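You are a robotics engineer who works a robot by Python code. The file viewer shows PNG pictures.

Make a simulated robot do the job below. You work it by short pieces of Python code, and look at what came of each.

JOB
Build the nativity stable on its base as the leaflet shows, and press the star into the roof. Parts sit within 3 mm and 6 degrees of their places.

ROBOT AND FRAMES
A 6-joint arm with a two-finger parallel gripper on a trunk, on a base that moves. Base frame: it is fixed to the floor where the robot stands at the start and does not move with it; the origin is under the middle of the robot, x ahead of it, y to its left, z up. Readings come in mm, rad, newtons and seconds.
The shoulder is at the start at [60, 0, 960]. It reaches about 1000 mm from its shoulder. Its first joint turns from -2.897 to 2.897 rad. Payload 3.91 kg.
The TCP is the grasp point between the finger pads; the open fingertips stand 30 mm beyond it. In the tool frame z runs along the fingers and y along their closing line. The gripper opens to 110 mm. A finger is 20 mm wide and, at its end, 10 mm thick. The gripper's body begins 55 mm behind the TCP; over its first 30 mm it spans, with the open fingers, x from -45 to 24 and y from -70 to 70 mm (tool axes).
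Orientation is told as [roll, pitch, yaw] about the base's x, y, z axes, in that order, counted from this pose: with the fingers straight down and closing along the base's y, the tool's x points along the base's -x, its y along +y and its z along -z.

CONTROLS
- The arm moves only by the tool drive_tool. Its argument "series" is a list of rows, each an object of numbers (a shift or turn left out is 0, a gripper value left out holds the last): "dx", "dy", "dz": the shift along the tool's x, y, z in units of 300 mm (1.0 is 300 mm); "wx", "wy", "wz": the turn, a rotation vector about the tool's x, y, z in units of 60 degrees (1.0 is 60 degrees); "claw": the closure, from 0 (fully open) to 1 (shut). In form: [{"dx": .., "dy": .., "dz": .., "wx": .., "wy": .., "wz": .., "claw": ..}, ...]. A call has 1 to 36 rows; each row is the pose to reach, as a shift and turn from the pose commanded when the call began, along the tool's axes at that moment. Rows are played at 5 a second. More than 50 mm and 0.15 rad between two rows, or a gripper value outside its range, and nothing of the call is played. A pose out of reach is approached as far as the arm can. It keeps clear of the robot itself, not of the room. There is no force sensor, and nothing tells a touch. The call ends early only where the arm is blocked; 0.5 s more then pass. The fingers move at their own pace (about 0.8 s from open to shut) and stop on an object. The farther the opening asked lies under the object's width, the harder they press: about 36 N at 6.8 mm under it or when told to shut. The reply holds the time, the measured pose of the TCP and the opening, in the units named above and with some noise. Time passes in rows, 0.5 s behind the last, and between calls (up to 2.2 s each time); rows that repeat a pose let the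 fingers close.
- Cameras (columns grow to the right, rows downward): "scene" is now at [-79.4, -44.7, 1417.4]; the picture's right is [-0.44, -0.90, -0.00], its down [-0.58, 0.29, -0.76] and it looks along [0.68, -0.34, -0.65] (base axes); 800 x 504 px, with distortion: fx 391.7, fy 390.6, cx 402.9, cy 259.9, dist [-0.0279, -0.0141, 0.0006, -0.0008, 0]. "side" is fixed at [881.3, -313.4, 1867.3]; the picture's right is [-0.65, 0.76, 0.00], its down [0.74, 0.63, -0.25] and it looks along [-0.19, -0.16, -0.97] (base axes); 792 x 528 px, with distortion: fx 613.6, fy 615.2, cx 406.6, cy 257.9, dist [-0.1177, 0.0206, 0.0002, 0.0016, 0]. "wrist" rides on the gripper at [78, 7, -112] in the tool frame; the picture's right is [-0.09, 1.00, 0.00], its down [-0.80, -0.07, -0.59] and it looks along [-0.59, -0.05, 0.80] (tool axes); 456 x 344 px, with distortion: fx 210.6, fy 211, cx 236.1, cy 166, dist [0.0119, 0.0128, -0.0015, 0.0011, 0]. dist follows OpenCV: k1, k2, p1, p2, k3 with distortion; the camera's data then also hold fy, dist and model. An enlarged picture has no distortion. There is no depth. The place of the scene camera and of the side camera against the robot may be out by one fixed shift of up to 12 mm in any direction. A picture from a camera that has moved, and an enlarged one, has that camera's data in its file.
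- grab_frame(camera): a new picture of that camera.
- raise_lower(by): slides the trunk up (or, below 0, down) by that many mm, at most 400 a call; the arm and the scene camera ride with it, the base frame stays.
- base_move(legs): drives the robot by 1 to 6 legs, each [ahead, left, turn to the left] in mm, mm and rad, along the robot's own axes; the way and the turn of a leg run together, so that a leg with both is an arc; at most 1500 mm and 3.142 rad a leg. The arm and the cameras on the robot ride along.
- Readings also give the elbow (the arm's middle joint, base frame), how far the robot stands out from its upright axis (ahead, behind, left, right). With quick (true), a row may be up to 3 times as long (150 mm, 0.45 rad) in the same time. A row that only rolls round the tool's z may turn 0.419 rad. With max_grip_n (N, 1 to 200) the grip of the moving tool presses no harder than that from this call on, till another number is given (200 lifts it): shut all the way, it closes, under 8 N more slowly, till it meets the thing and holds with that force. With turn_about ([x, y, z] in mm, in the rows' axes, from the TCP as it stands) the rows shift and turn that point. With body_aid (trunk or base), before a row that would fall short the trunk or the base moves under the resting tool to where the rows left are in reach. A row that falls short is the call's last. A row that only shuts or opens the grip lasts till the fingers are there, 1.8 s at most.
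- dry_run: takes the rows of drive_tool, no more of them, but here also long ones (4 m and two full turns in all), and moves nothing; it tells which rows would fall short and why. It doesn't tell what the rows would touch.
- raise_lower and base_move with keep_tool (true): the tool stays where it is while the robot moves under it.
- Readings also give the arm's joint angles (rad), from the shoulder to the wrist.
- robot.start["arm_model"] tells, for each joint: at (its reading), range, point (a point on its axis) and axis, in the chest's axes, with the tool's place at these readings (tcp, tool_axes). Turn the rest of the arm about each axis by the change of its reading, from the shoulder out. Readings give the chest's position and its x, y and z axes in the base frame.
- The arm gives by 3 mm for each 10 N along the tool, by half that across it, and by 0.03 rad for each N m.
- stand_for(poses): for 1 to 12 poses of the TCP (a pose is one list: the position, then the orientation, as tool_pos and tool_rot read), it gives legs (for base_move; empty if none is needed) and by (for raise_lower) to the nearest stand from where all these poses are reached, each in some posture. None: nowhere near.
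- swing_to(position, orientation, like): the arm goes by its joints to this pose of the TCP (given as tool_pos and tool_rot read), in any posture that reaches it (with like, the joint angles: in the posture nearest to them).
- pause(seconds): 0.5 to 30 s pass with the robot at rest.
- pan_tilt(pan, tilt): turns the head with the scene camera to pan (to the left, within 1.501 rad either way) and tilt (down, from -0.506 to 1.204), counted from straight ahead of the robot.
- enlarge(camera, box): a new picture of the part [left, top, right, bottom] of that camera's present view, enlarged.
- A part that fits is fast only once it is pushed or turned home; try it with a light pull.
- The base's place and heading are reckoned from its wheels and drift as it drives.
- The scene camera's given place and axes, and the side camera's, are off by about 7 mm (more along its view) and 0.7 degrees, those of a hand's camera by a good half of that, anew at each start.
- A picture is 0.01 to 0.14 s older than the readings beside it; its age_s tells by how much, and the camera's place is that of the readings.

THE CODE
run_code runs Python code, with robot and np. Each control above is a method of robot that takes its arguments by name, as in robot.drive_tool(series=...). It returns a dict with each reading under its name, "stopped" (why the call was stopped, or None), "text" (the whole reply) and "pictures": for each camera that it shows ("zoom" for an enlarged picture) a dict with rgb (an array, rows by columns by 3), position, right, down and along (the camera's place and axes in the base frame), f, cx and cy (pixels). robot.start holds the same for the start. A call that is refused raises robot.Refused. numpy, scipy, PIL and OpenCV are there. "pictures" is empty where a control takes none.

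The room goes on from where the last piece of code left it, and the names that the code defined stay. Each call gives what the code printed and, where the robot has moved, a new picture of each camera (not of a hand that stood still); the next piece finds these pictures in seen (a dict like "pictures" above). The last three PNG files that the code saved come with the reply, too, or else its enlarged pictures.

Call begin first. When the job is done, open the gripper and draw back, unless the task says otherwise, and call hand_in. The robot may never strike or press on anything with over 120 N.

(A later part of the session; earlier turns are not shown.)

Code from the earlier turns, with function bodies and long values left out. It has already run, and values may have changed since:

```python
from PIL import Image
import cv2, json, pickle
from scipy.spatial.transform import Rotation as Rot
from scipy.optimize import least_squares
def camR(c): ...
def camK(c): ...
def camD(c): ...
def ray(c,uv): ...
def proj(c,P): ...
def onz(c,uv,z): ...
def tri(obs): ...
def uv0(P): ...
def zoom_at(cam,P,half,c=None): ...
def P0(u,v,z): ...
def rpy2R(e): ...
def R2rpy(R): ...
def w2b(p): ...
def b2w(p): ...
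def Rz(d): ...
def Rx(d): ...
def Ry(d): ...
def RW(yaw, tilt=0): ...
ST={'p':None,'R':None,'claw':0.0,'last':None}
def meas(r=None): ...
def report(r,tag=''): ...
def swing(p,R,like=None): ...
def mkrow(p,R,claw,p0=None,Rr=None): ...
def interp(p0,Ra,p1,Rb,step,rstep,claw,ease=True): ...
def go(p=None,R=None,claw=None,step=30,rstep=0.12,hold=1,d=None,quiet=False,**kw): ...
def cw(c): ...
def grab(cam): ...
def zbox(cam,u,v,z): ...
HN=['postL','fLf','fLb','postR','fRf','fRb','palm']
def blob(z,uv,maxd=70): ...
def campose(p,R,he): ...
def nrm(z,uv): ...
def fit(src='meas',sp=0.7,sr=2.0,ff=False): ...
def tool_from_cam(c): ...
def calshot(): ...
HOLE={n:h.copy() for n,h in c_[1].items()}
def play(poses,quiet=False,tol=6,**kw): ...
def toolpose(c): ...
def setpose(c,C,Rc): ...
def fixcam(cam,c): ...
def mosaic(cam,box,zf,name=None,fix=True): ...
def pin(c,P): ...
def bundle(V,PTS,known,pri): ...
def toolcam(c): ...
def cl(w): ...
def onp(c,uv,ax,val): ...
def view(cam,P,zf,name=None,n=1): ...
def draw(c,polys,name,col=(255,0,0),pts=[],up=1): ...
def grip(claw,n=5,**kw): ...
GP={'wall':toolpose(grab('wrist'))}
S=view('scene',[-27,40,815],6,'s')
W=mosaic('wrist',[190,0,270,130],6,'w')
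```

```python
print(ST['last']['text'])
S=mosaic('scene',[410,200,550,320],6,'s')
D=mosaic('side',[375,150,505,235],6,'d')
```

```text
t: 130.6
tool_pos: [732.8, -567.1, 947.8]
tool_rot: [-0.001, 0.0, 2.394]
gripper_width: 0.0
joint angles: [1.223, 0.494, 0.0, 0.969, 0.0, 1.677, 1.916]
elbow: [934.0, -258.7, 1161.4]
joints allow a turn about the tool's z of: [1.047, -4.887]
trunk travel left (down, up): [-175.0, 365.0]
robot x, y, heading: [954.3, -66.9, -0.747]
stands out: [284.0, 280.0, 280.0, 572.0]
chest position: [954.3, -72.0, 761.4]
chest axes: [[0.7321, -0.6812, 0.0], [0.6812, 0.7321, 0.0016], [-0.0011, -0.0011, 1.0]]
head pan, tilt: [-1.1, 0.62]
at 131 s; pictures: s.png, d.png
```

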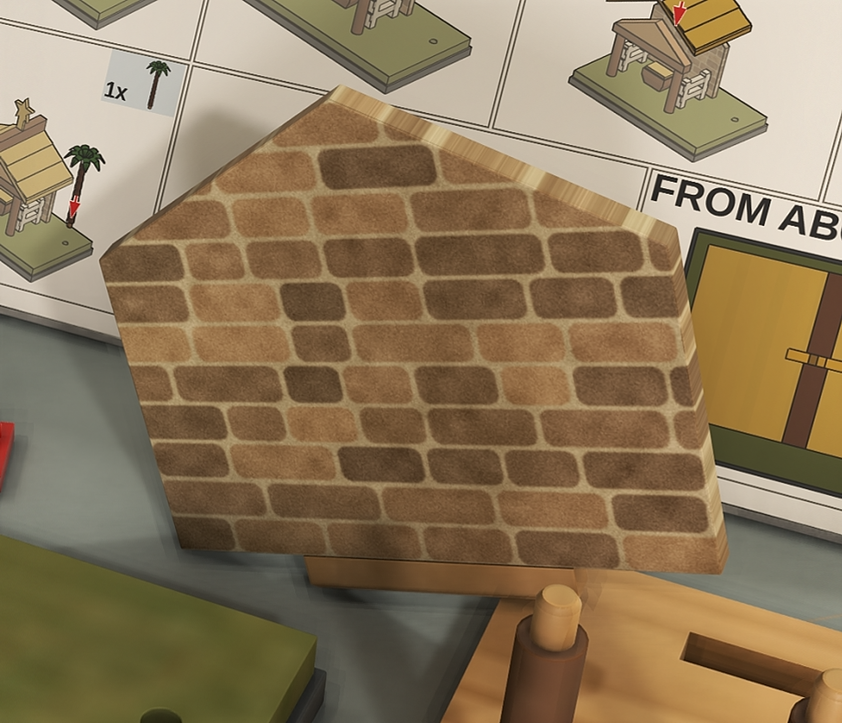

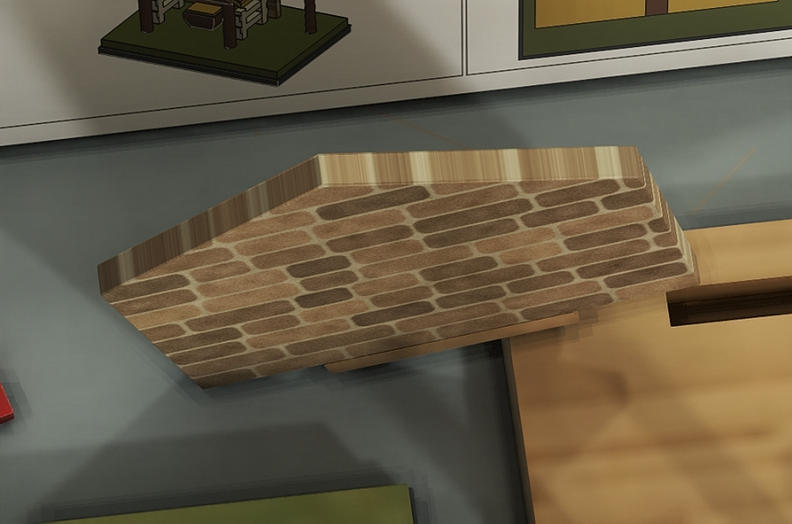

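```python
wp={}
for n,a,b in [('apexF',(329,99),(321,185)),('apexB',(339,85),(317,154)),('TL',(100,260),(101,294)),('BL',(181,548),(203,388)),('BR',(721,574),(693,274)),('TR',(672,240),(644,177)),('TRb',(679,224),(638,147)),('tabL',(310,585),(334,373))]:
    wp[n],e=tri([(S,a),(D,b)]); print(n,wp[n],e)
mod={'apexF':(0,-4.8,143.5),'apexB':(0,4.8,143.5),'TL':(-80,-4.8,99),'BL':(-80,-4.8,0),'BR':(80,-4.8,0),'TR':(80,-4.8,99),'TRb':(80,4.8,99)}
def rigid(A,B):
    A=np.array(A,float);B=np.array(B,float)
    R=Rot.align_vectors(B-B.mean(0),A-A.mean(0))[0].as_matrix(); t=B.mean(0)-R@A.mean(0)
    return R,t,np.linalg.norm(A@R.T+t-B,axis=1)
Rw_,tw_,e=rigid([mod[n] for n in mod],[wp[n] for n in mod]); print(Rot.from_matrix(Rw_).as_euler('ZXY',degrees=True),tw_,e)
```

```text
apexF [116.21 129.5  941.75] [0.3, 0.3]
apexB [115.96 138.64 941.3 ] [0.6, 0.6]
TL [ 54.11 129.14 874.42] [0.4, 0.4]
BL [ 84.13 128.9  779.68] [0.5, 0.5]
BR [235.59 134.53 824.17] [0.1, 0.1]
TR [206.97 128.43 925.67] [0.4, 0.4]
TRb [206.64 137.72 924.98] [0.4, 0.4]
tabL [125.51 128.66 781.5 ] [0.7, 0.7]
[  0.88   0.99 -17.53] [159.83 136.12 804.47] [1.42 0.98 0.78 1.84 4.99 3.26 2.72]
at 131 s; pictures: none, as the robot has not moved
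```

```python
go([-27,52,1000],claw=cl(44),step=20)
Rg=RW(0,18); ax=-Rg[:,2]; print(ax)
Pg=np.array([126.5,133.7,910.4])
go([90,133.7,1005],Rg,step=20)
go(Pg+ax*72,step=10,hold=3)
W=mosaic('wrist',[190,0,280,200],5,'w')
```

```text
cmd [ -27.   52. 1000.] err [ 0.49 -0.56  0.2 ] rot err mrad [-3.  -0.  -2.3] w 43.9 chestz 761.4 stop None
[-0.31 -0.    0.95]
 cmd [  90.   133.7 1005. ] err [-0.32 -1.13  1.  ] rot err mrad [-2.9  3.2  1. ] w 43.9 chestz 761.4 stop None
 cmd [104.25 133.7  978.88] err [0.12 0.41 1.62] rot err mrad [-2.9  3.2  1. ] w 43.9 chestz 761.4 stop None
at 136 s; pictures: scene, wrist, side, w.png
```

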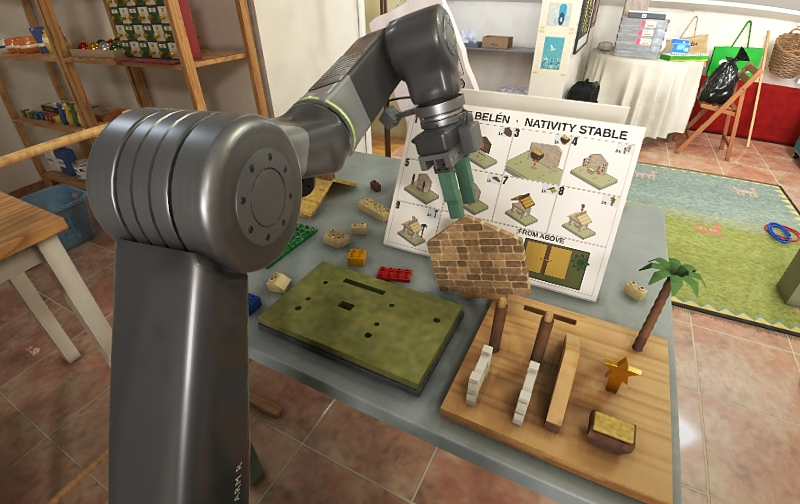

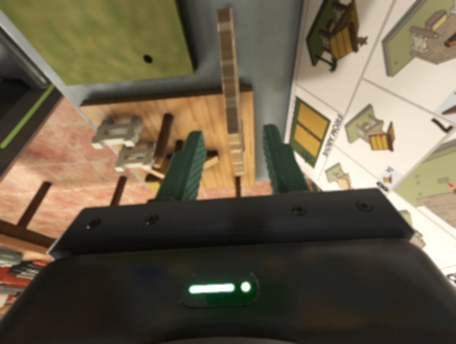

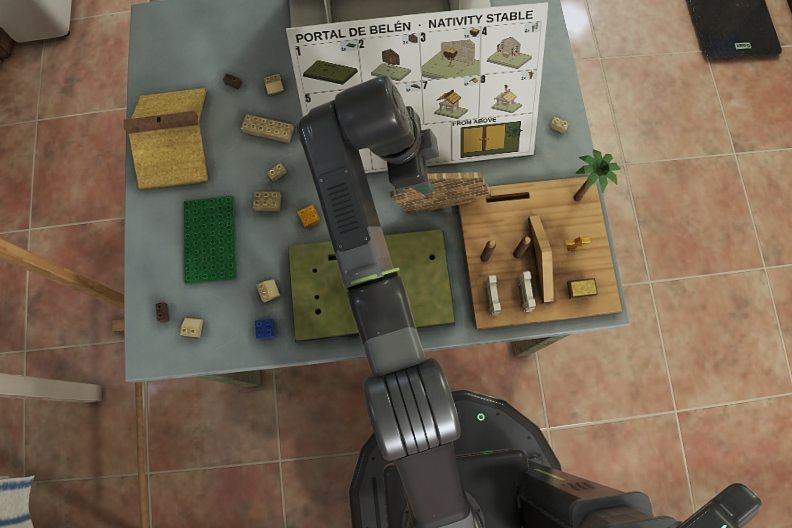

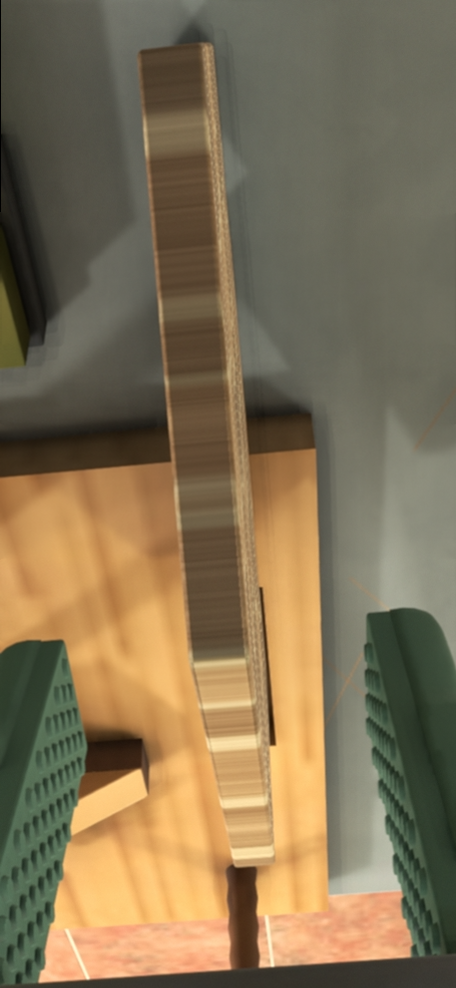

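```python
print([onz(W,uv,z).round(1) for uv,z in [((138,50),874.4),((203,43),874.4),((192,665),941.5),((248,660),941.5),((233,866),925.5),((274,864),925.5)]])
go(Pg,step=10,hold=1)
grip(cl(16),4)
r=grip(1.0,8,max_grip_n=200); print(r['text'])
go(d=[0,0,8],step=3,hold=2)
S=view('scene',[150,133,840],4,'s')
robot.pause(seconds=5)
go(d=[0,0,0],hold=1)
S2=view('scene',[150,133,840],4,'s2')
```

```text
[array([ 54.7, 127.7, 874.4]), array([ 54.7, 137.7, 874.4]), array([119.1, 128.2, 941.5]), array([118.9, 137.4, 941.5]), array([204.3, 128.2, 925.5]), array([204.7, 138. , 925.5])]
 cmd [126.5 133.7 910.4] err [ 1.01 -1.53  1.2 ] rot err mrad [-2.9  3.2  1. ] w 43.9 chestz 761.4 stop None
 cmd [126.5 133.7 910.4] err [ 0.31  0.55 -0.2 ] rot err mrad [-2.9  3.2  1. ] w 15.6 chestz 761.4 stop None
 cmd [126.5 133.7 910.4] err [-0.02 -0.71  0.4 ] rot err mrad [-0.9 -3.8  3.6] w 9.8 chestz 761.4 stop None
t: 142.4
tool_pos: [564.8, -522.0, 910.8]
tool_rot: [-0.001, -0.318, 2.395]
gripper_width: 9.8
joint angles: [1.419, 0.677, 0.0, 0.869, -0.316, 1.639, 1.707]
elbow: [866.7, -300.1, 1126.8]
joints allow a turn about the tool's z of: [1.222, -4.712]
trunk travel left (down, up): [-175.0, 365.0]
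robot x, y, heading: [954.3, -66.9, -0.747]
stands out: [280.0, 280.0, 280.0, 652.0]
chest position: [953.9, -72.0, 761.4]
chest axes: [[0.7321, -0.6812, 0.0003], [0.6812, 0.7321, 0.002], [-0.0016, -0.0012, 1.0]]
head pan, tilt: [-1.1, 0.62]
 cmd [126.5 133.7 918.4] err [ 0.06 -0.5   0.7 ] rot err mrad [ 0.  -3.8  2.9] w 9.8 chestz 761.4 stop None
 cmd [126.5 133.7 918.4] err [-0.01 -0.57  0.5 ] rot err mrad [-1.9 -3.8  2.3] w 9.8 chestz 761.4 stop None
at 149 s; pictures: scene, wrist, side, s.png, s2.png
```

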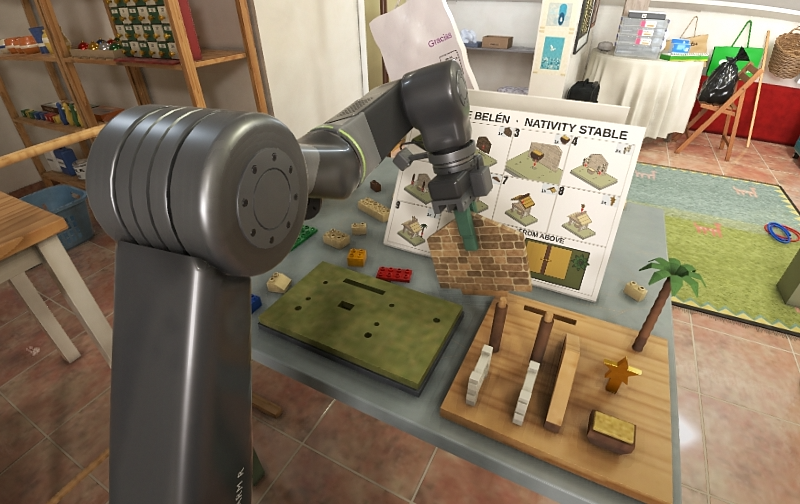

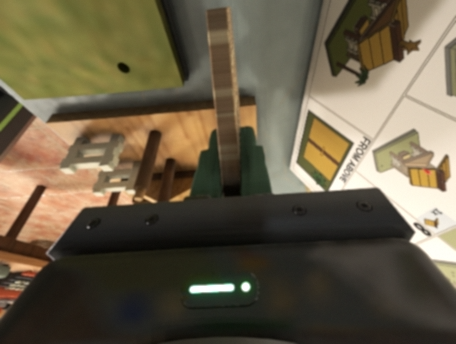

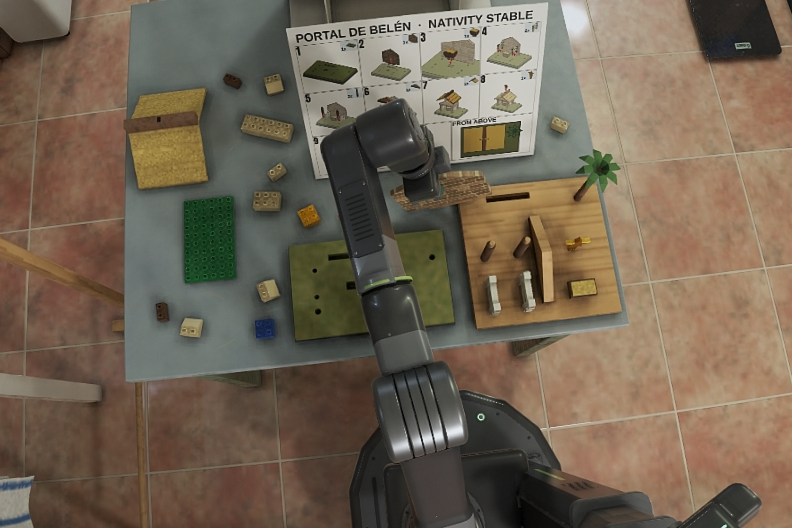

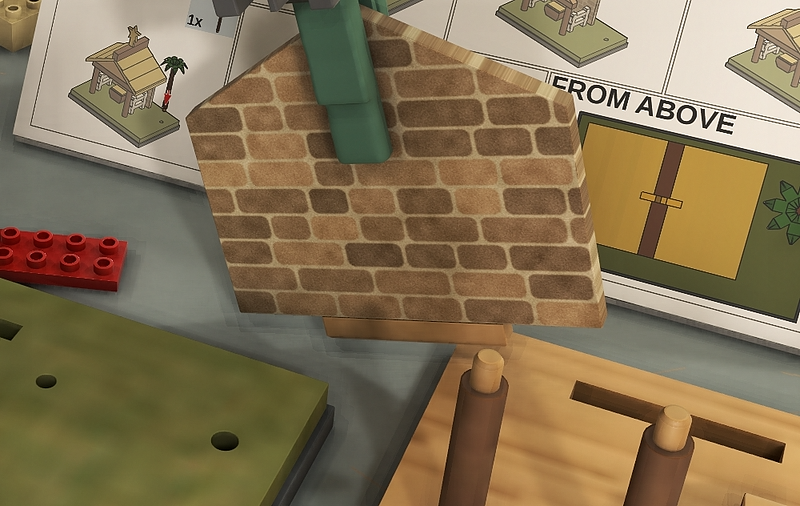

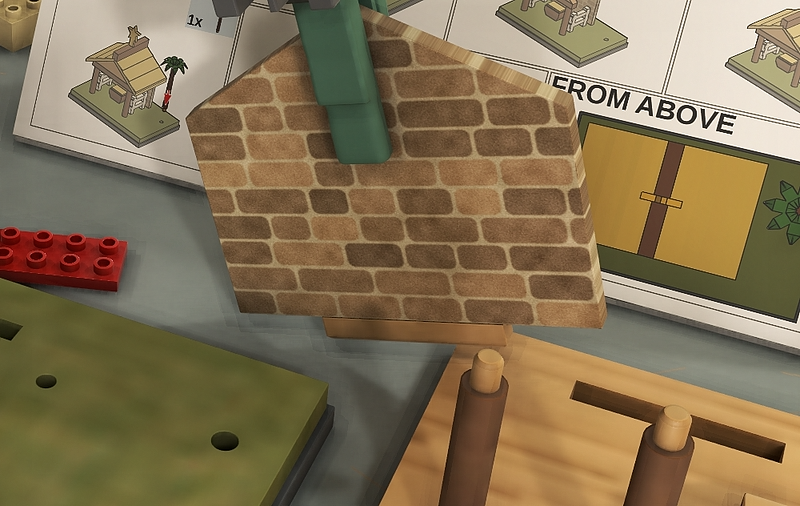

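```python
def carry(p,R=None,wmin=5,step=8,rstep=0.05,seg=70):
    p=np.array(p,float); R=ST['R'] if R is None else R
    p0,Ra=ST['p'].copy(),ST['R'].copy(); w=Rot.from_matrix(R@Ra.T).as_rotvec()
    n=int(max(1,np.ceil(np.linalg.norm(p-p0)/seg),np.ceil(np.linalg.norm(w)/0.8)))
    for i in range(1,n+1):
        r=go(p0+(p-p0)*i/n,Rot.from_rotvec(w*i/n).as_matrix()@Ra,step=step,rstep=rstep,hold=0,quiet=i<n)
        if r['gripper_width']<wmin: raise RuntimeError('lost the part at %s'%ST['p'])
carry([126.5,133.7,936])
carry([126.5,133.7,938],RW(0.3))
carry([-27.3,52.5,938])
go([-27.3,52.5,931],step=3,hold=3)
S=view('scene',[-27,40,825],5,'s')
W=mosaic('wrist',[190,0,270,130],6,'w')
```

```text
cmd [126.5 133.7 936. ] err [ 0.27 -0.58 -1.4 ] rot err mrad [-1.9 -3.8  2.3] w 9.8 chestz 761.4 stop None
 cmd [126.5 133.7 938. ] err [1.23 0.45 0.3 ] rot err mrad [ 2.   2.  -1.3] w 9.8 chestz 761.4 stop None
 cmd [-27.3  52.5 938. ] err [-0.81  1.55  0.  ] rot err mrad [ 2.   2.  -1.3] w 9.8 chestz 761.4 stop None
 cmd [-27.3  52.5 931. ] err [-0.02 -0.18  0.5 ] rot err mrad [ 2.   2.  -1.3] w 9.8 chestz 761.4 stop None
at 162 s; pictures: scene, wrist, side, s.png, w.png
```

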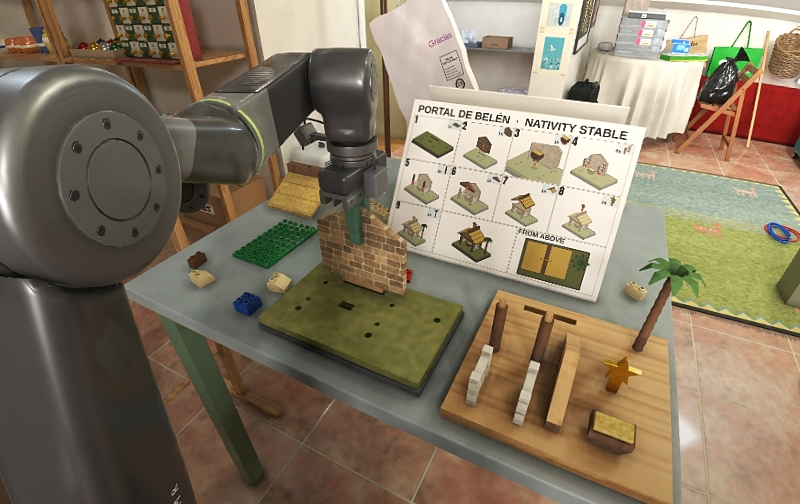

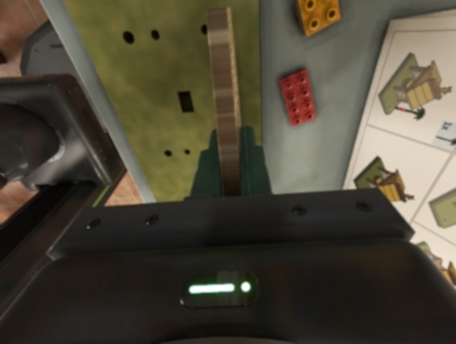

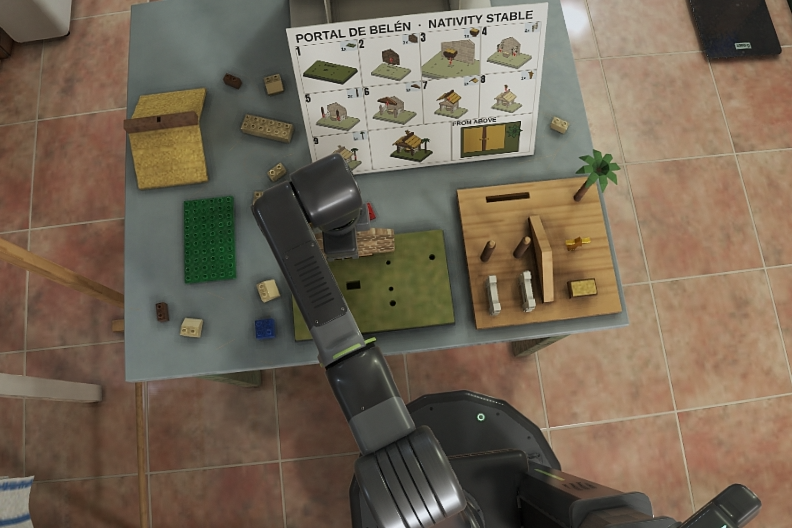

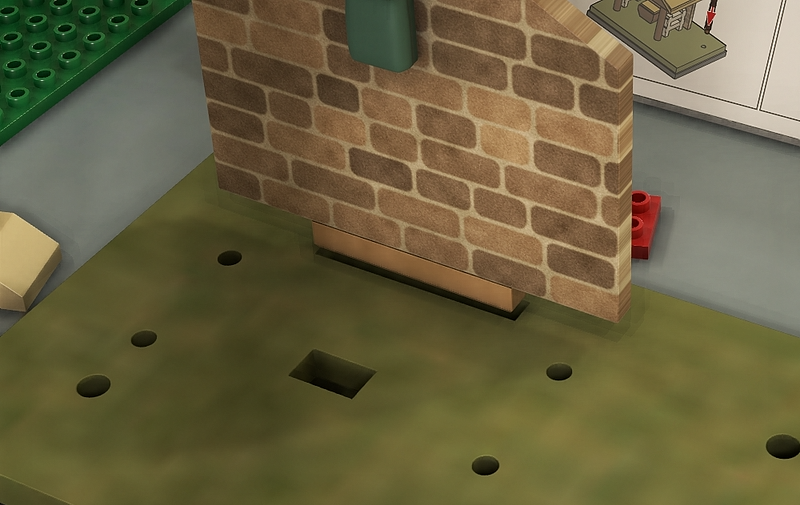

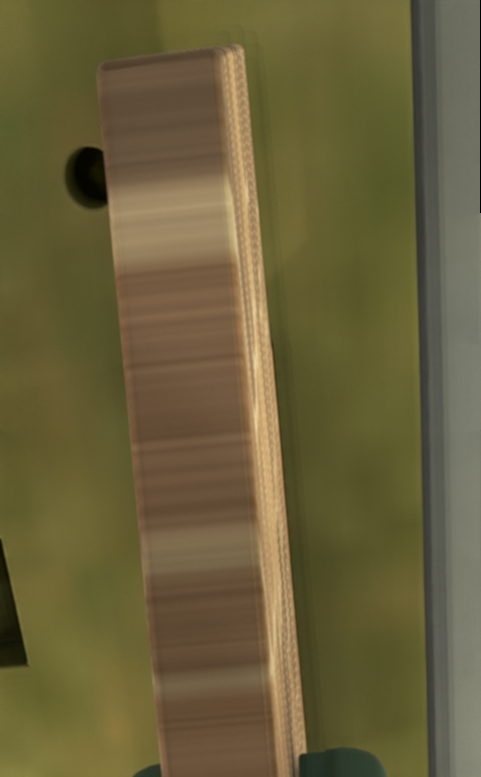

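```python
ZB=805.1
def register(c,names=None,pri=(1.0,2.0),maxd=14,verbose=True):
    obs={}
    H,Wd=c['rgb'].shape[:2]
    for n in (names or HN):
        uv=pin(c,HOLE[n])
        if not(10<uv[0]<Wd-10 and 10<uv[1]<H-10): continue
        b=blob(c,uv,maxd)
        if b: obs[n]=np.array(b[1][0])
    if not obs: print('no holes'); return c
    Rc=camR(c)
    def mk(x): return setpose(c,c['position']+x[:3],Rc@Rot.from_rotvec(x[3:]/1000).as_matrix().T)
    def res(x):
        d=mk(x); return np.r_[np.concatenate([(pin(d,HOLE[n])-uv)/0.4 for n,uv in obs.items()]),x/np.repeat(pri,3)]
    s=least_squares(res,np.zeros(6),loss='soft_l1')
    if verbose: print('reg',list(obs),s.x.round(2),'res',np.abs(s.fun[:-6]).max().round(1))
    return mk(s.x)
def crop(c,P,hw,hh,up):
    u,v=pin(c,np.array(P,float)) if len(P)==3 else P
    x0,y0=max(0,int(u-hw)),max(0,int(v-hh)); d=dict(c)
    d['rgb']=cv2.resize(c['rgb'][y0:y0+2*hh,x0:x0+2*hw],None,fx=up,fy=up,interpolation=cv2.INTER_CUBIC)
    d['f']=c['f']*up; d['cx']=(c['cx']-x0+0.5)*up-0.5; d['cy']=(c['cy']-y0+0.5)*up-0.5; return d
def save(c,name): Image.fromarray(c['rgb']).save(name+'.png')
def rect(cx,cy,z,a,b,yaw=0.23): return [np.array([cx,cy,z])+Rz(yaw)@np.array([sx*a/2,sy*b/2,0]) for sx,sy in [(-1,-1),(1,-1),(1,1),(-1,1),(-1,-1)]]
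def circ(cx,cy,z,r): return [np.array([cx+r*np.cos(t),cy+r*np.sin(t),z]) for t in np.linspace(0,2*np.pi,33)]
S=register(view('scene',[-20,30,812],6))
C=crop(S,[-20,48,810],220,90,3); save(C,'c')
```

```text
reg ['postL', 'fLf', 'fLb', 'fRf', 'fRb'] [ 0.14 -0.01  0.61 -0.36 -0.11 -1.34] res 0.8
at 162 s; pictures: c.png
```

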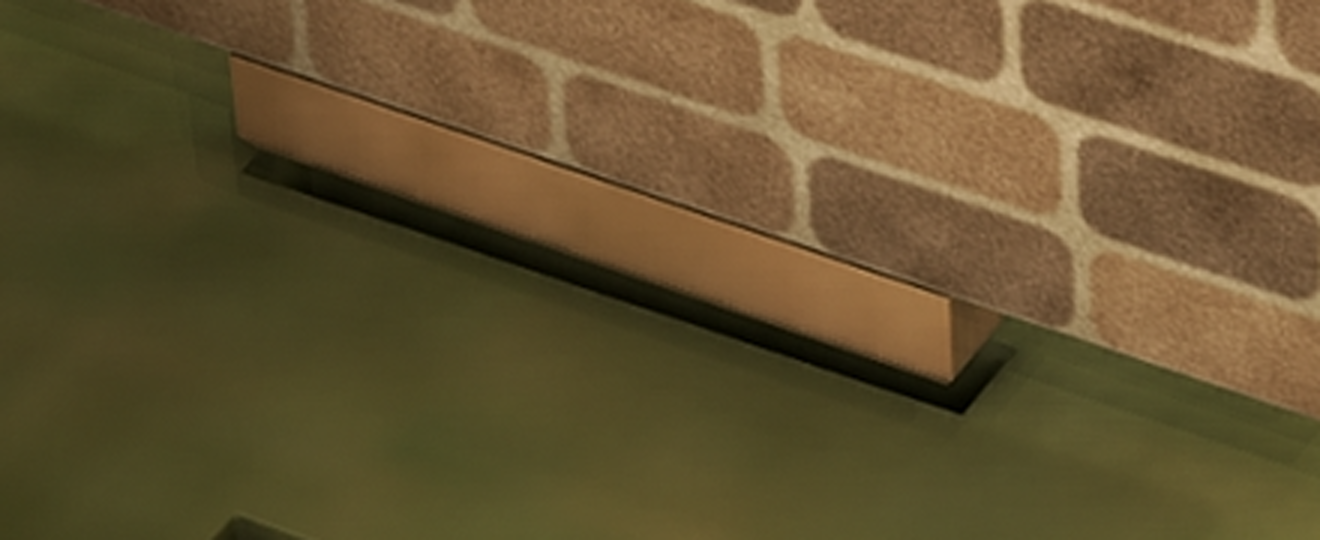

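```python
print([onz(C,uv,ZB).round(2) for uv in [(241,172),(962,414),(1017,351)]])
for y in (47.6,48.1,48.6): print(y,[onp(C,uv,1,y).round(2) for uv in [(237,137),(231,55),(951,384),(950,298)]])
```

```text
[array([-68.24,  47.34, 805.1 ]), array([ 12.84,  47.81, 805.1 ]), array([ 12.99,  58.08, 805.1 ])]
47.6 [array([-68.41,  47.6 , 809.24]), array([-67.91,  47.6 , 819.57]), array([ 11.92,  47.6 , 808.59]), array([ 12.27,  47.6 , 819.18])]
48.1 [array([-68.81,  48.1 , 808.74]), array([-68.31,  48.1 , 819.08]), array([ 11.61,  48.1 , 808.09]), array([ 11.97,  48.1 , 818.69])]
48.6 [array([-69.21,  48.6 , 808.24]), array([-68.71,  48.6 , 818.6 ]), array([ 11.31,  48.6 , 807.59]), array([ 11.66,  48.6 , 818.2 ])]
at 162 s; pictures: none, as the robot has not moved
```

```python
go([-27.3,52.5,928.8],RW(0.3,0.35),step=1.5,hold=2)
S=register(view('scene',[-20,30,812],6)); C=crop(S,[-20,48,810],220,90,3); save(C,'c')
```

```text
cmd [-27.3  52.5 928.8] err [-0.49 -1.29 -0.1 ] rot err mrad [ 5.   0.1 -2.3] w 9.8 chestz 761.4 stop None
reg ['postL', 'fLf', 'fLb', 'fRf', 'fRb'] [ 0.14 -0.03  0.59 -0.32 -0.06 -1.32] res 0.7
at 163 s; pictures: scene, wrist, side, c.png
```

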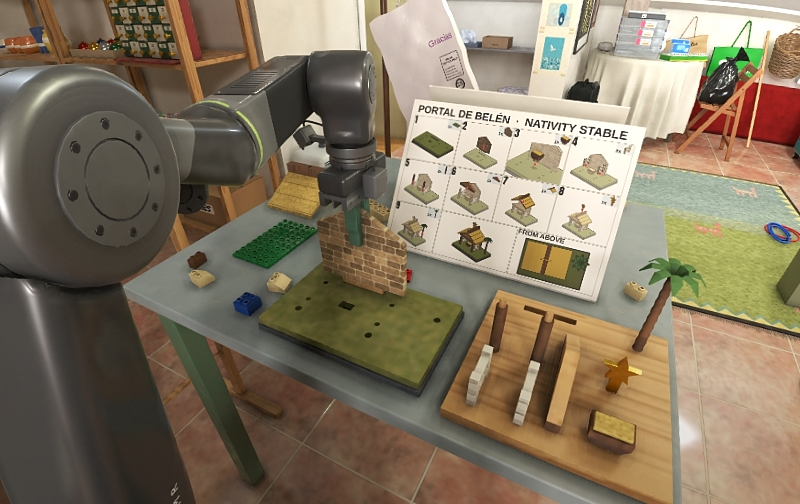

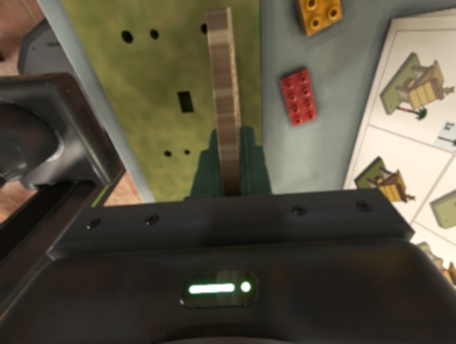

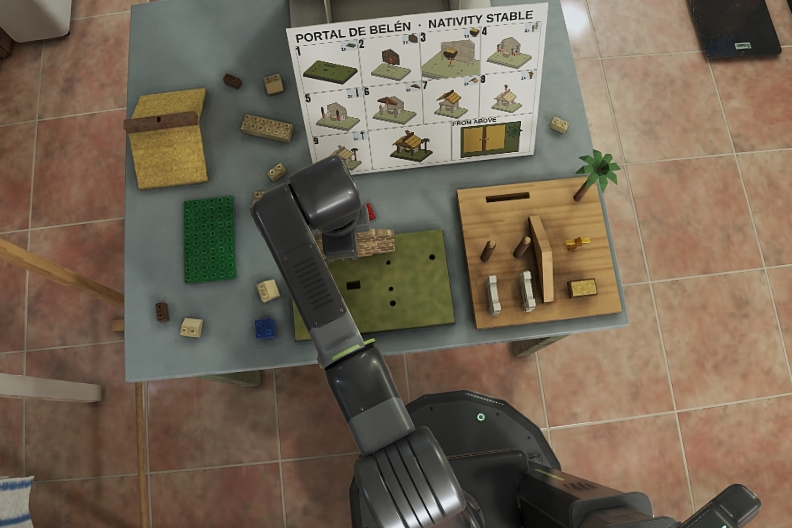

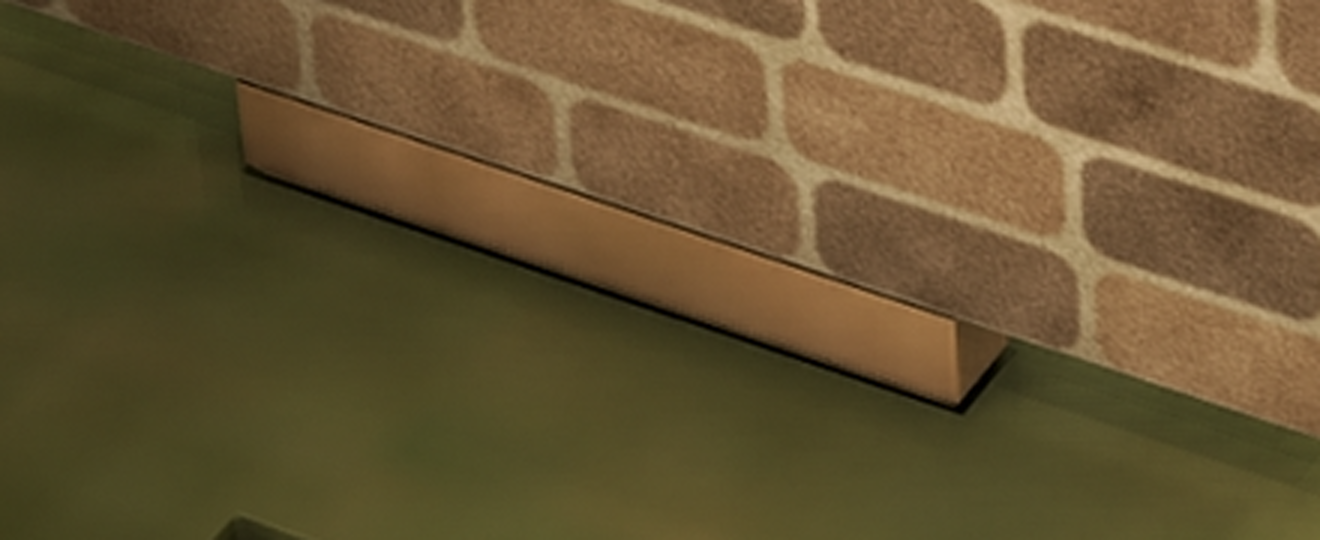

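```python
def lag():
    p,R=toolpose(grab('wrist')); return p-ST['p'], Rot.from_matrix(R@ST['R'].T).as_rotvec()*1000
def press(zend,dz=2.0,lim=2.2):
    while ST['p'][2]>zend+1e-6:
        go(d=[0,0,-min(dz,ST['p'][2]-zend)],step=1.5,hold=1,quiet=True)
        e,w=lag(); print('z',ST['p'][2].round(1),'lag',e,'rot',w.round(0),'w',ST['last']['gripper_width'])
        if e[2]>lim: print('resisting'); return False
    return True
go(d=[0.25,0,0],quiet=True)
press(916.5)
S=register(view('scene',[-20,30,812],5)); save(S,'s')
```

```text
z 926.8 lag [-0.94 -0.79 -0.29] rot [ 6. -1. -3.] w 9.8
z 924.8 lag [-0.44 -0.55  0.36] rot [ 4.  2. -2.] w 9.8
z 922.8 lag [-0.69 -0.91 -0.06] rot [ 3. -2. -2.] w 9.8
z 920.8 lag [-0.77  0.02 -0.72] rot [ 4.  2. -0.] w 9.8
z 918.8 lag [-0.14 -0.52  0.67] rot [ 5.  2. -1.] w 9.8
z 916.8 lag [-1.59 -0.66  1.1 ] rot [ 4. -3. -1.] w 9.8
z 916.5 lag [-1.6  -0.59  1.42] rot [ 3. -3. -1.] w 9.8
reg ['postL', 'fLf', 'fLb', 'postR', 'fRf', 'fRb', 'palm'] [ 0.04 -0.26  0.06  0.16  0.26 -1.1 ] res 0.7
at 168 s; pictures: scene, wrist, side, s.png
```

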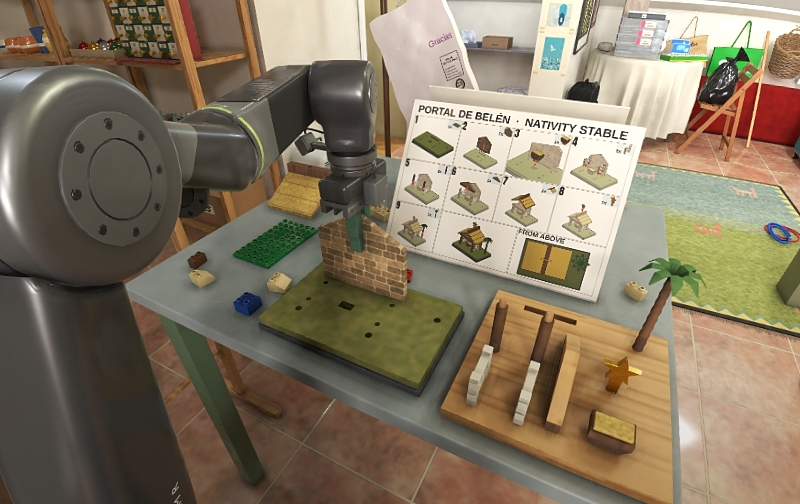

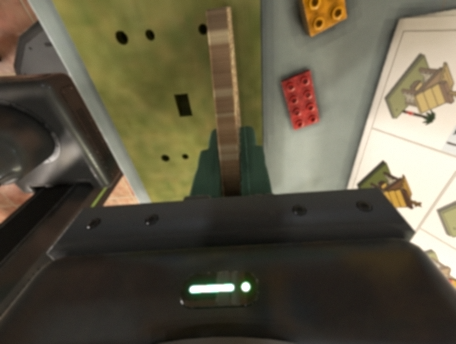

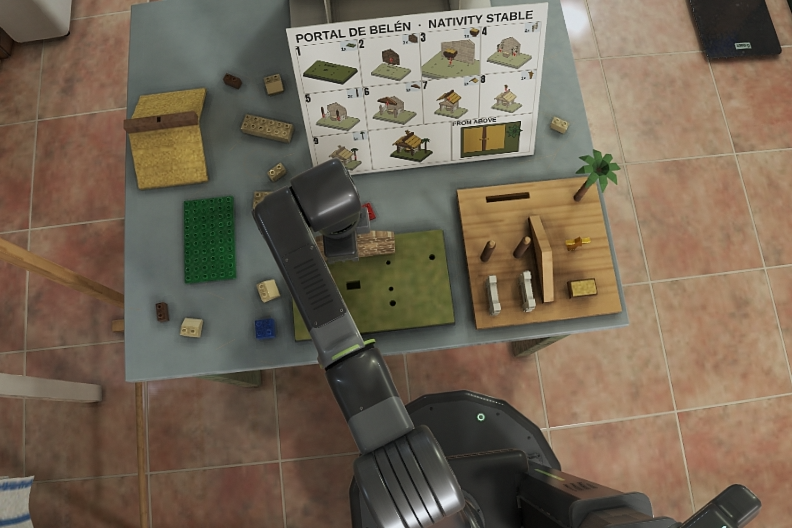

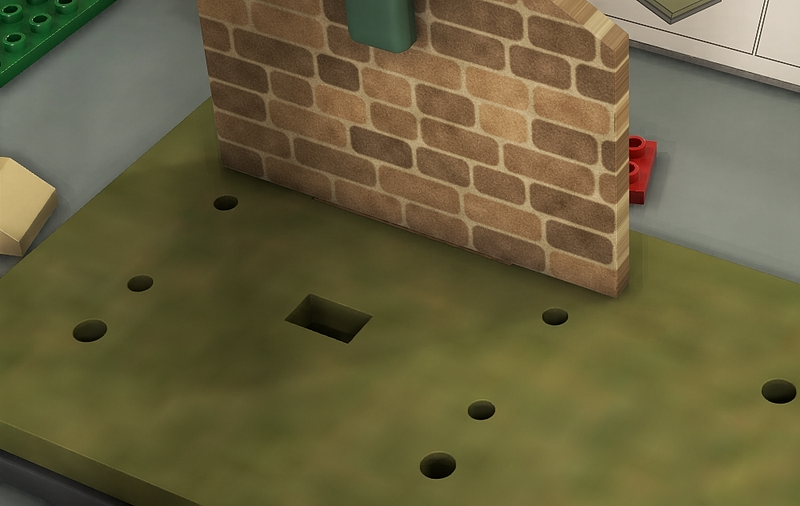

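```python
S=register(view('scene',[-20,30,812],6)); C1=crop(S,[-20,48,810],330,110,2)
press(913,dz=1.2,lim=5)
S=register(view('scene',[-20,30,812],6)); C2=crop(S,[-20,48,810],330,110,2)
Image.fromarray(np.vstack([C1['rgb'],C2['rgb']])).save('c.png')
```

```text
reg ['postL', 'fLf', 'fLb', 'fRf', 'fRb'] [ 0.11 -0.12  0.73 -0.25 -0.19 -0.86] res 0.7
z 915.3 lag [-1.73 -0.72  2.51] rot [ 4. -4. -1.] w 9.8
z 914.1 lag [-1.41 -0.71  3.75] rot [ 2. -4. -0.] w 9.8
z 913.0 lag [-1.44 -0.53  4.86] rot [ 0. -4. -0.] w 9.8
reg ['postL', 'fLf', 'fLb', 'fRf', 'fRb'] [ 0.34 -0.41  0.97 -0.34 -0.03 -0.75] res 0.8
at 170 s; pictures: scene, wrist, side, c.png
```

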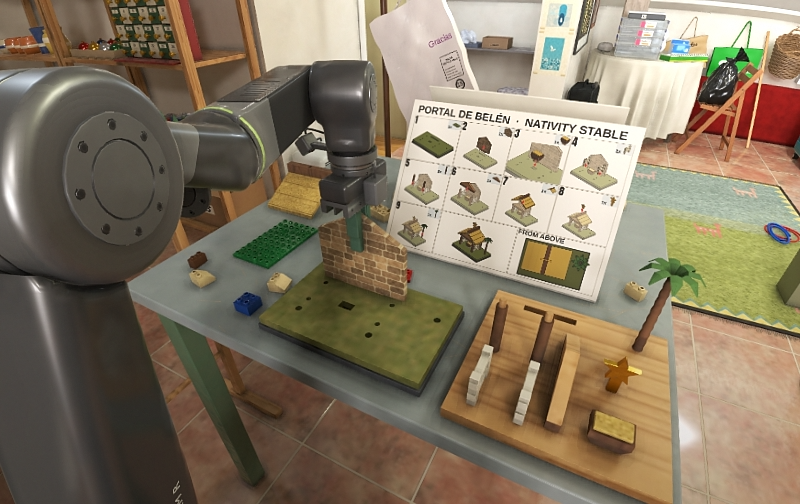

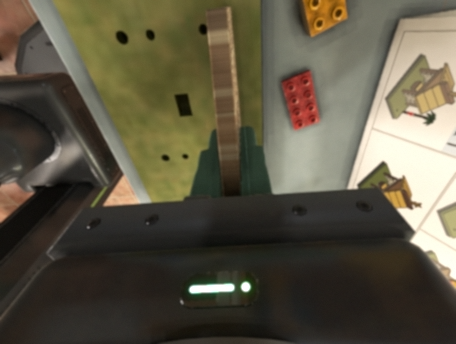

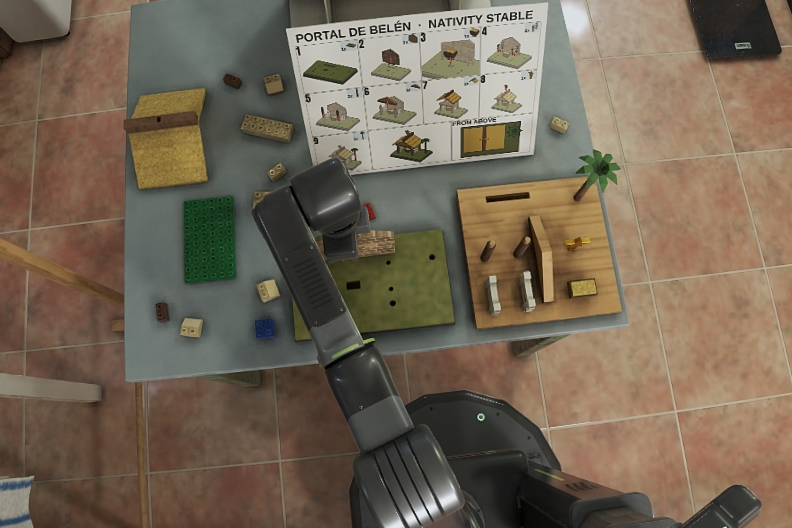

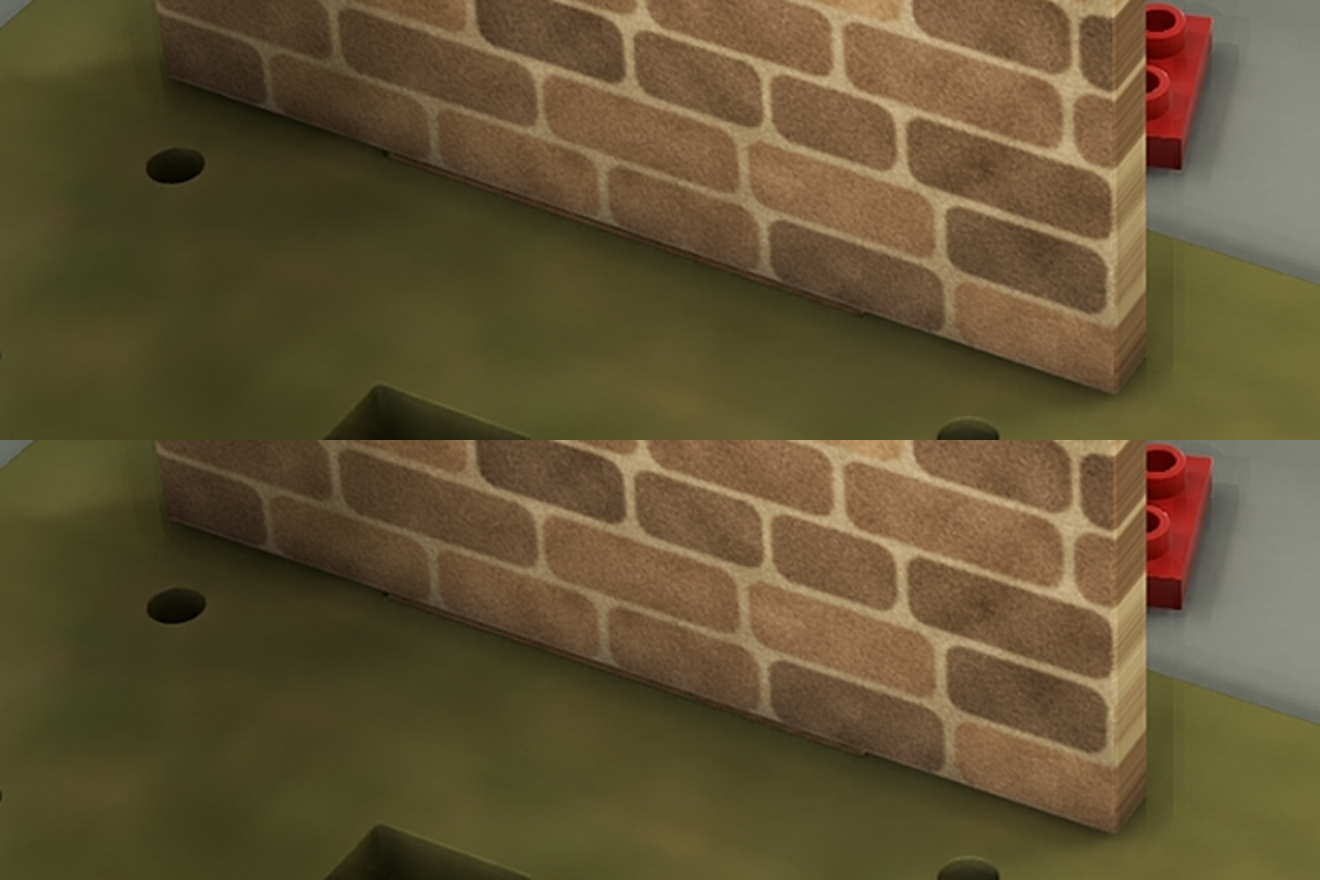

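```python
go([-27.6,52.2,917.8],step=2,hold=2); print(lag())
go(d=[0,0,2.5],step=1.5,hold=2); print(lag())
S=register(view('scene',[-20,30,812],6)); C1=crop(S,[-20,48,810],330,110,2); save(C1,'c')
```

```text
cmd [-27.6  52.2 917.8] err [-0.81 -0.48  0.  ] rot err mrad [-1.  -3.9 -0.3] w 9.8 chestz 762.1 stop None
(array([-0.96, -0.21,  0.05]), array([ 0.23, -3.84, -0.26]))
 cmd [-27.6  52.2 920.3] err [-0.58  0.01 -0.6 ] rot err mrad [-3.   2.1 -1.4] w 9.8 chestz 762.1 stop None
(array([-0.32, -0.09, -0.69]), array([-2.08,  1.07, -1.52]))
reg ['postL', 'fLf', 'fLb', 'fRf', 'fRb'] [ 0.2  -0.04  0.66 -0.27 -0.15 -1.18] res 0.8
at 173 s; pictures: scene, wrist, side, c.png
```

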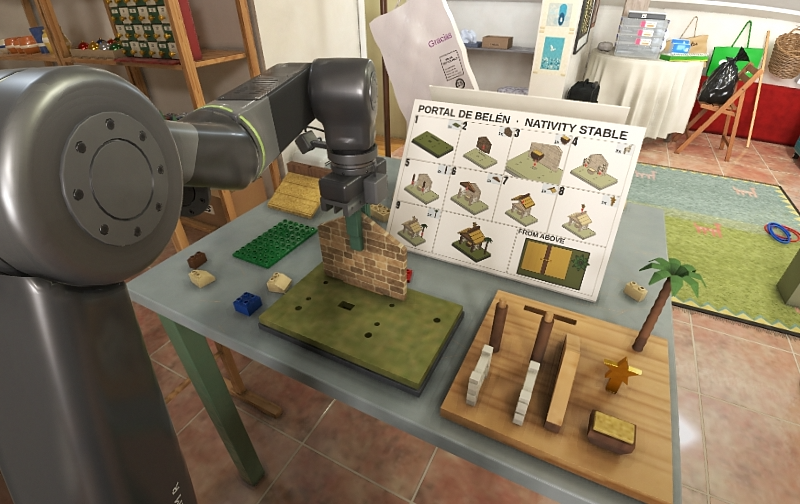

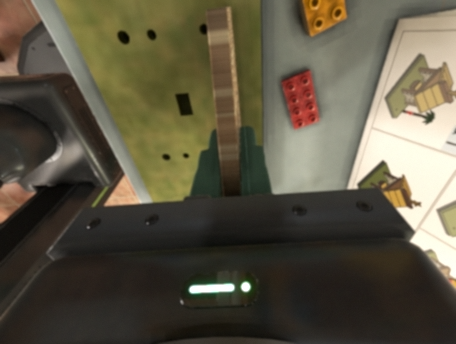

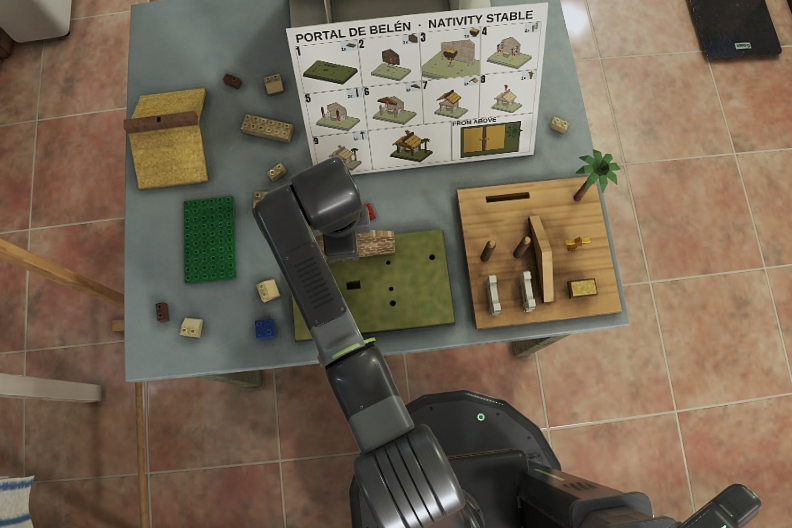

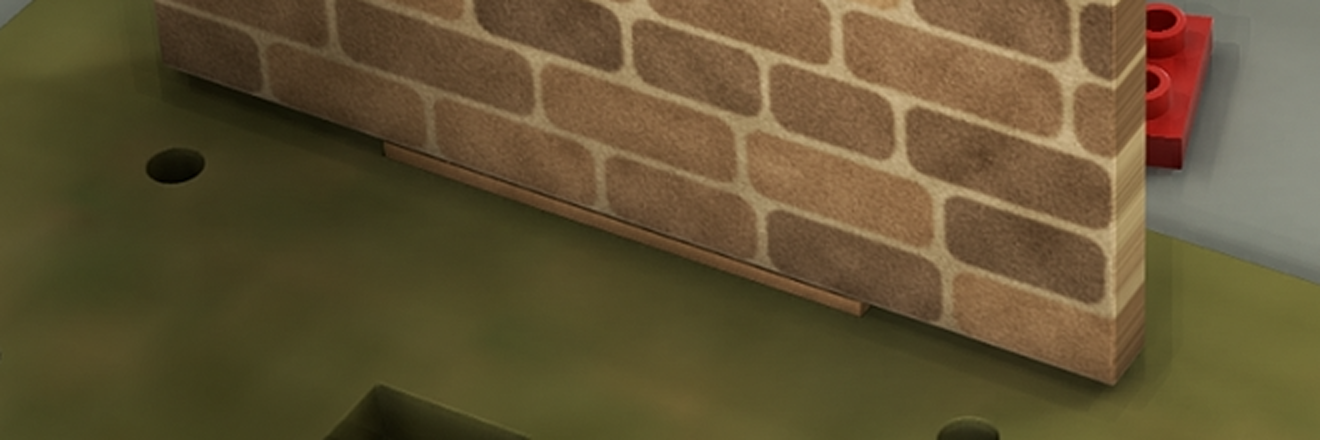

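```python
go([-27.8,52.3,917.5],step=1.5)
press(908.5,dz=3,lim=12)
S=register(view('scene',[-20,30,812],6)); C1=crop(S,[-20,48,810],330,110,2)
go([-27.8,52.3,917.3],step=3)
grip(cl(30),5)
go(d=[0,0,75],step=12)
S=register(view('scene',[-20,30,812],6)); C2=crop(S,[-20,48,810],330,110,2)
Image.fromarray(np.vstack([C1['rgb'],C2['rgb']])).save('c.png')
```

```text
cmd [-27.8  52.3 917.5] err [ 1.88 -0.31  1.3 ] rot err mrad [-2.   1.1  0.7] w 9.8 chestz 762.1 stop None
z 914.5 lag [-0.6  -0.73  3.83] rot [ 0. -5. -1.] w 9.8
t: 175.5
tool_pos: [733.5, -568.8, 918.5]
tool_rot: [0.004, -0.009, 2.397]
gripper_width: 9.8
joint angles: [1.218, 0.499, 0.0, 1.045, -0.01, 1.597, 1.92]
elbow: [936.9, -260.0, 1162.9]
joints allow a turn about the tool's z of: [1.047, -4.887]
trunk travel left (down, up): [-175.0, 365.0]
robot x, y, heading: [954.3, -66.9, -0.747]
stands out: [286.0, 280.0, 280.0, 571.0]
chest position: [954.3, -70.5, 762.2]
chest axes: [[0.7321, -0.6812, 0.0003], [0.6812, 0.7321, 0.0009], [-0.0008, -0.0005, 1.0]]
head pan, tilt: [-1.1, 0.62]
STOPPED cmd [-27.8  52.3 911.5] err [-1.01 -0.14  7.  ] rot err mrad [ 4.  -2.9  0.7] w 9.8 chestz 762.2 stop None
Traceback (most recent call last):
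  File "code36", line 3, in <module>
    press(908.5,dz=3,lim=12)
    ~~~~~^^^^^^^^^^^^^^^^^^^
  File "code33", line 6, in press
    go(d=[0,0,-min(dz,ST['p'][2]-zend)],step=1.5,hold=1,quiet=True)
    ~~^^^^^^^^^^^^^^^^^^^^^^^^^^^^^^^^^^^^^^^^^^^^^^^^^^^^^^^^^^^^^
  File "code10", line 53, in go
    return play(ps,quiet=quiet,**kw)
  File "code18", line 12, in play
    print(r['text']); report(r,'STOPPED'); raise RuntimeError('stopped')
                                           ^^^^^^^^^^^^^^^^^^^^^^^^^^^^^
RuntimeError: stopped
at 176 s; pictures: scene, wrist, side
```

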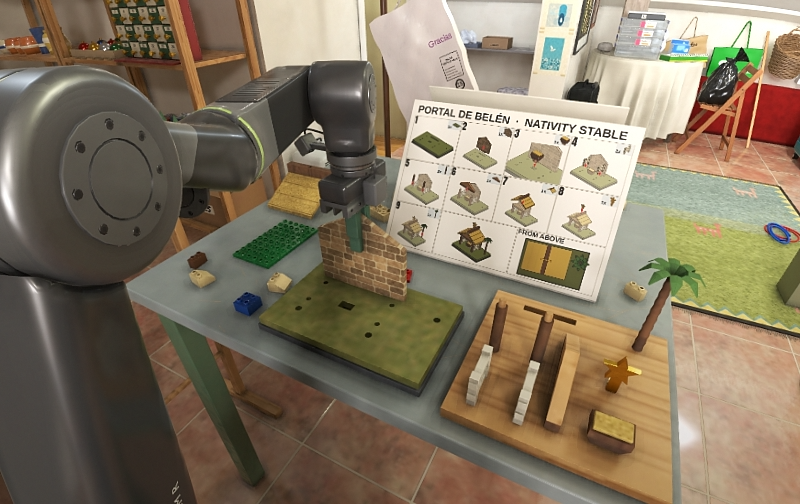

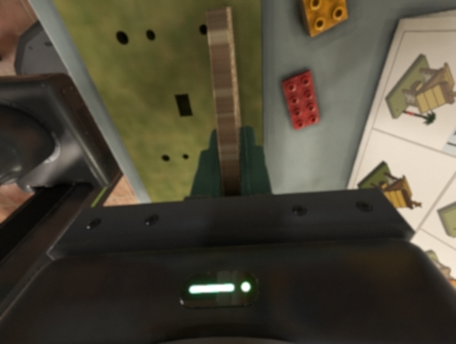

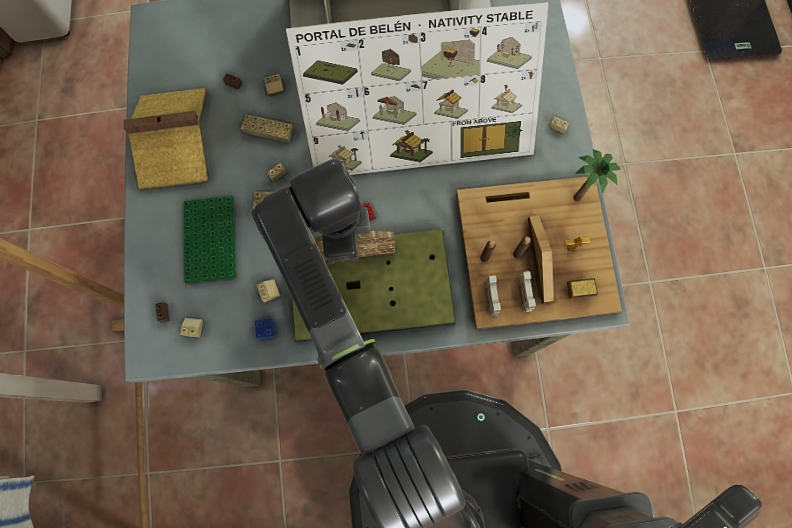

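```python
def press(zend,dz=2.0,lim=2.2):
    while ST['p'][2]>zend+1e-6:
        go(d=[0,0,-min(dz,ST['p'][2]-zend)],step=1.5,hold=1,quiet=True,tol=lim+dz+4)
        e,w=lag(); print('z',ST['p'][2].round(1),'lag',e,'rot',w.round(0),'w',ST['last']['gripper_width'])
        if e[2]>lim: print('resisting'); return False
    return True
S=register(view('scene',[-20,30,812],6)); C1=crop(S,[-20,48,810],330,110,2)
go([-27.8,52.3,917.6],step=3)
grip(cl(30),5)
go(d=[0,0,78],step=12)
S=register(view('scene',[-20,30,812],6)); C2=crop(S,[-20,48,810],330,110,2)
Image.fromarray(np.vstack([C1['rgb'],C2['rgb']])).save('c.png')
W=mosaic('wrist',[170,0,280,170],5,'w')
```

```text
reg ['postL', 'fLf', 'fLb', 'fRf', 'fRb'] [ 0.63 -0.56  1.15 -0.3   0.14 -0.97] res 0.8
 cmd [-27.8  52.3 917.6] err [0.27 0.24 0.3 ] rot err mrad [-3.  -0.9 -1.4] w 9.8 chestz 762.0 stop None
 cmd [-27.8  52.3 917.6] err [ 0.76  0.15 -0.1 ] rot err mrad [-3.  -0.9 -1.4] w 29.5 chestz 762.1 stop None
 cmd [-27.8  52.3 995.6] err [ 0.56  0.37 -0.6 ] rot err mrad [-3.  -0.9 -1.4] w 29.5 chestz 762.1 stop None
reg ['postL', 'fLf', 'fLb', 'fRf', 'fRb'] [ 0.27 -0.13  0.77 -0.3  -0.18 -1.15] res 0.7
at 181 s; pictures: scene, wrist, side, c.png, w.png
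```

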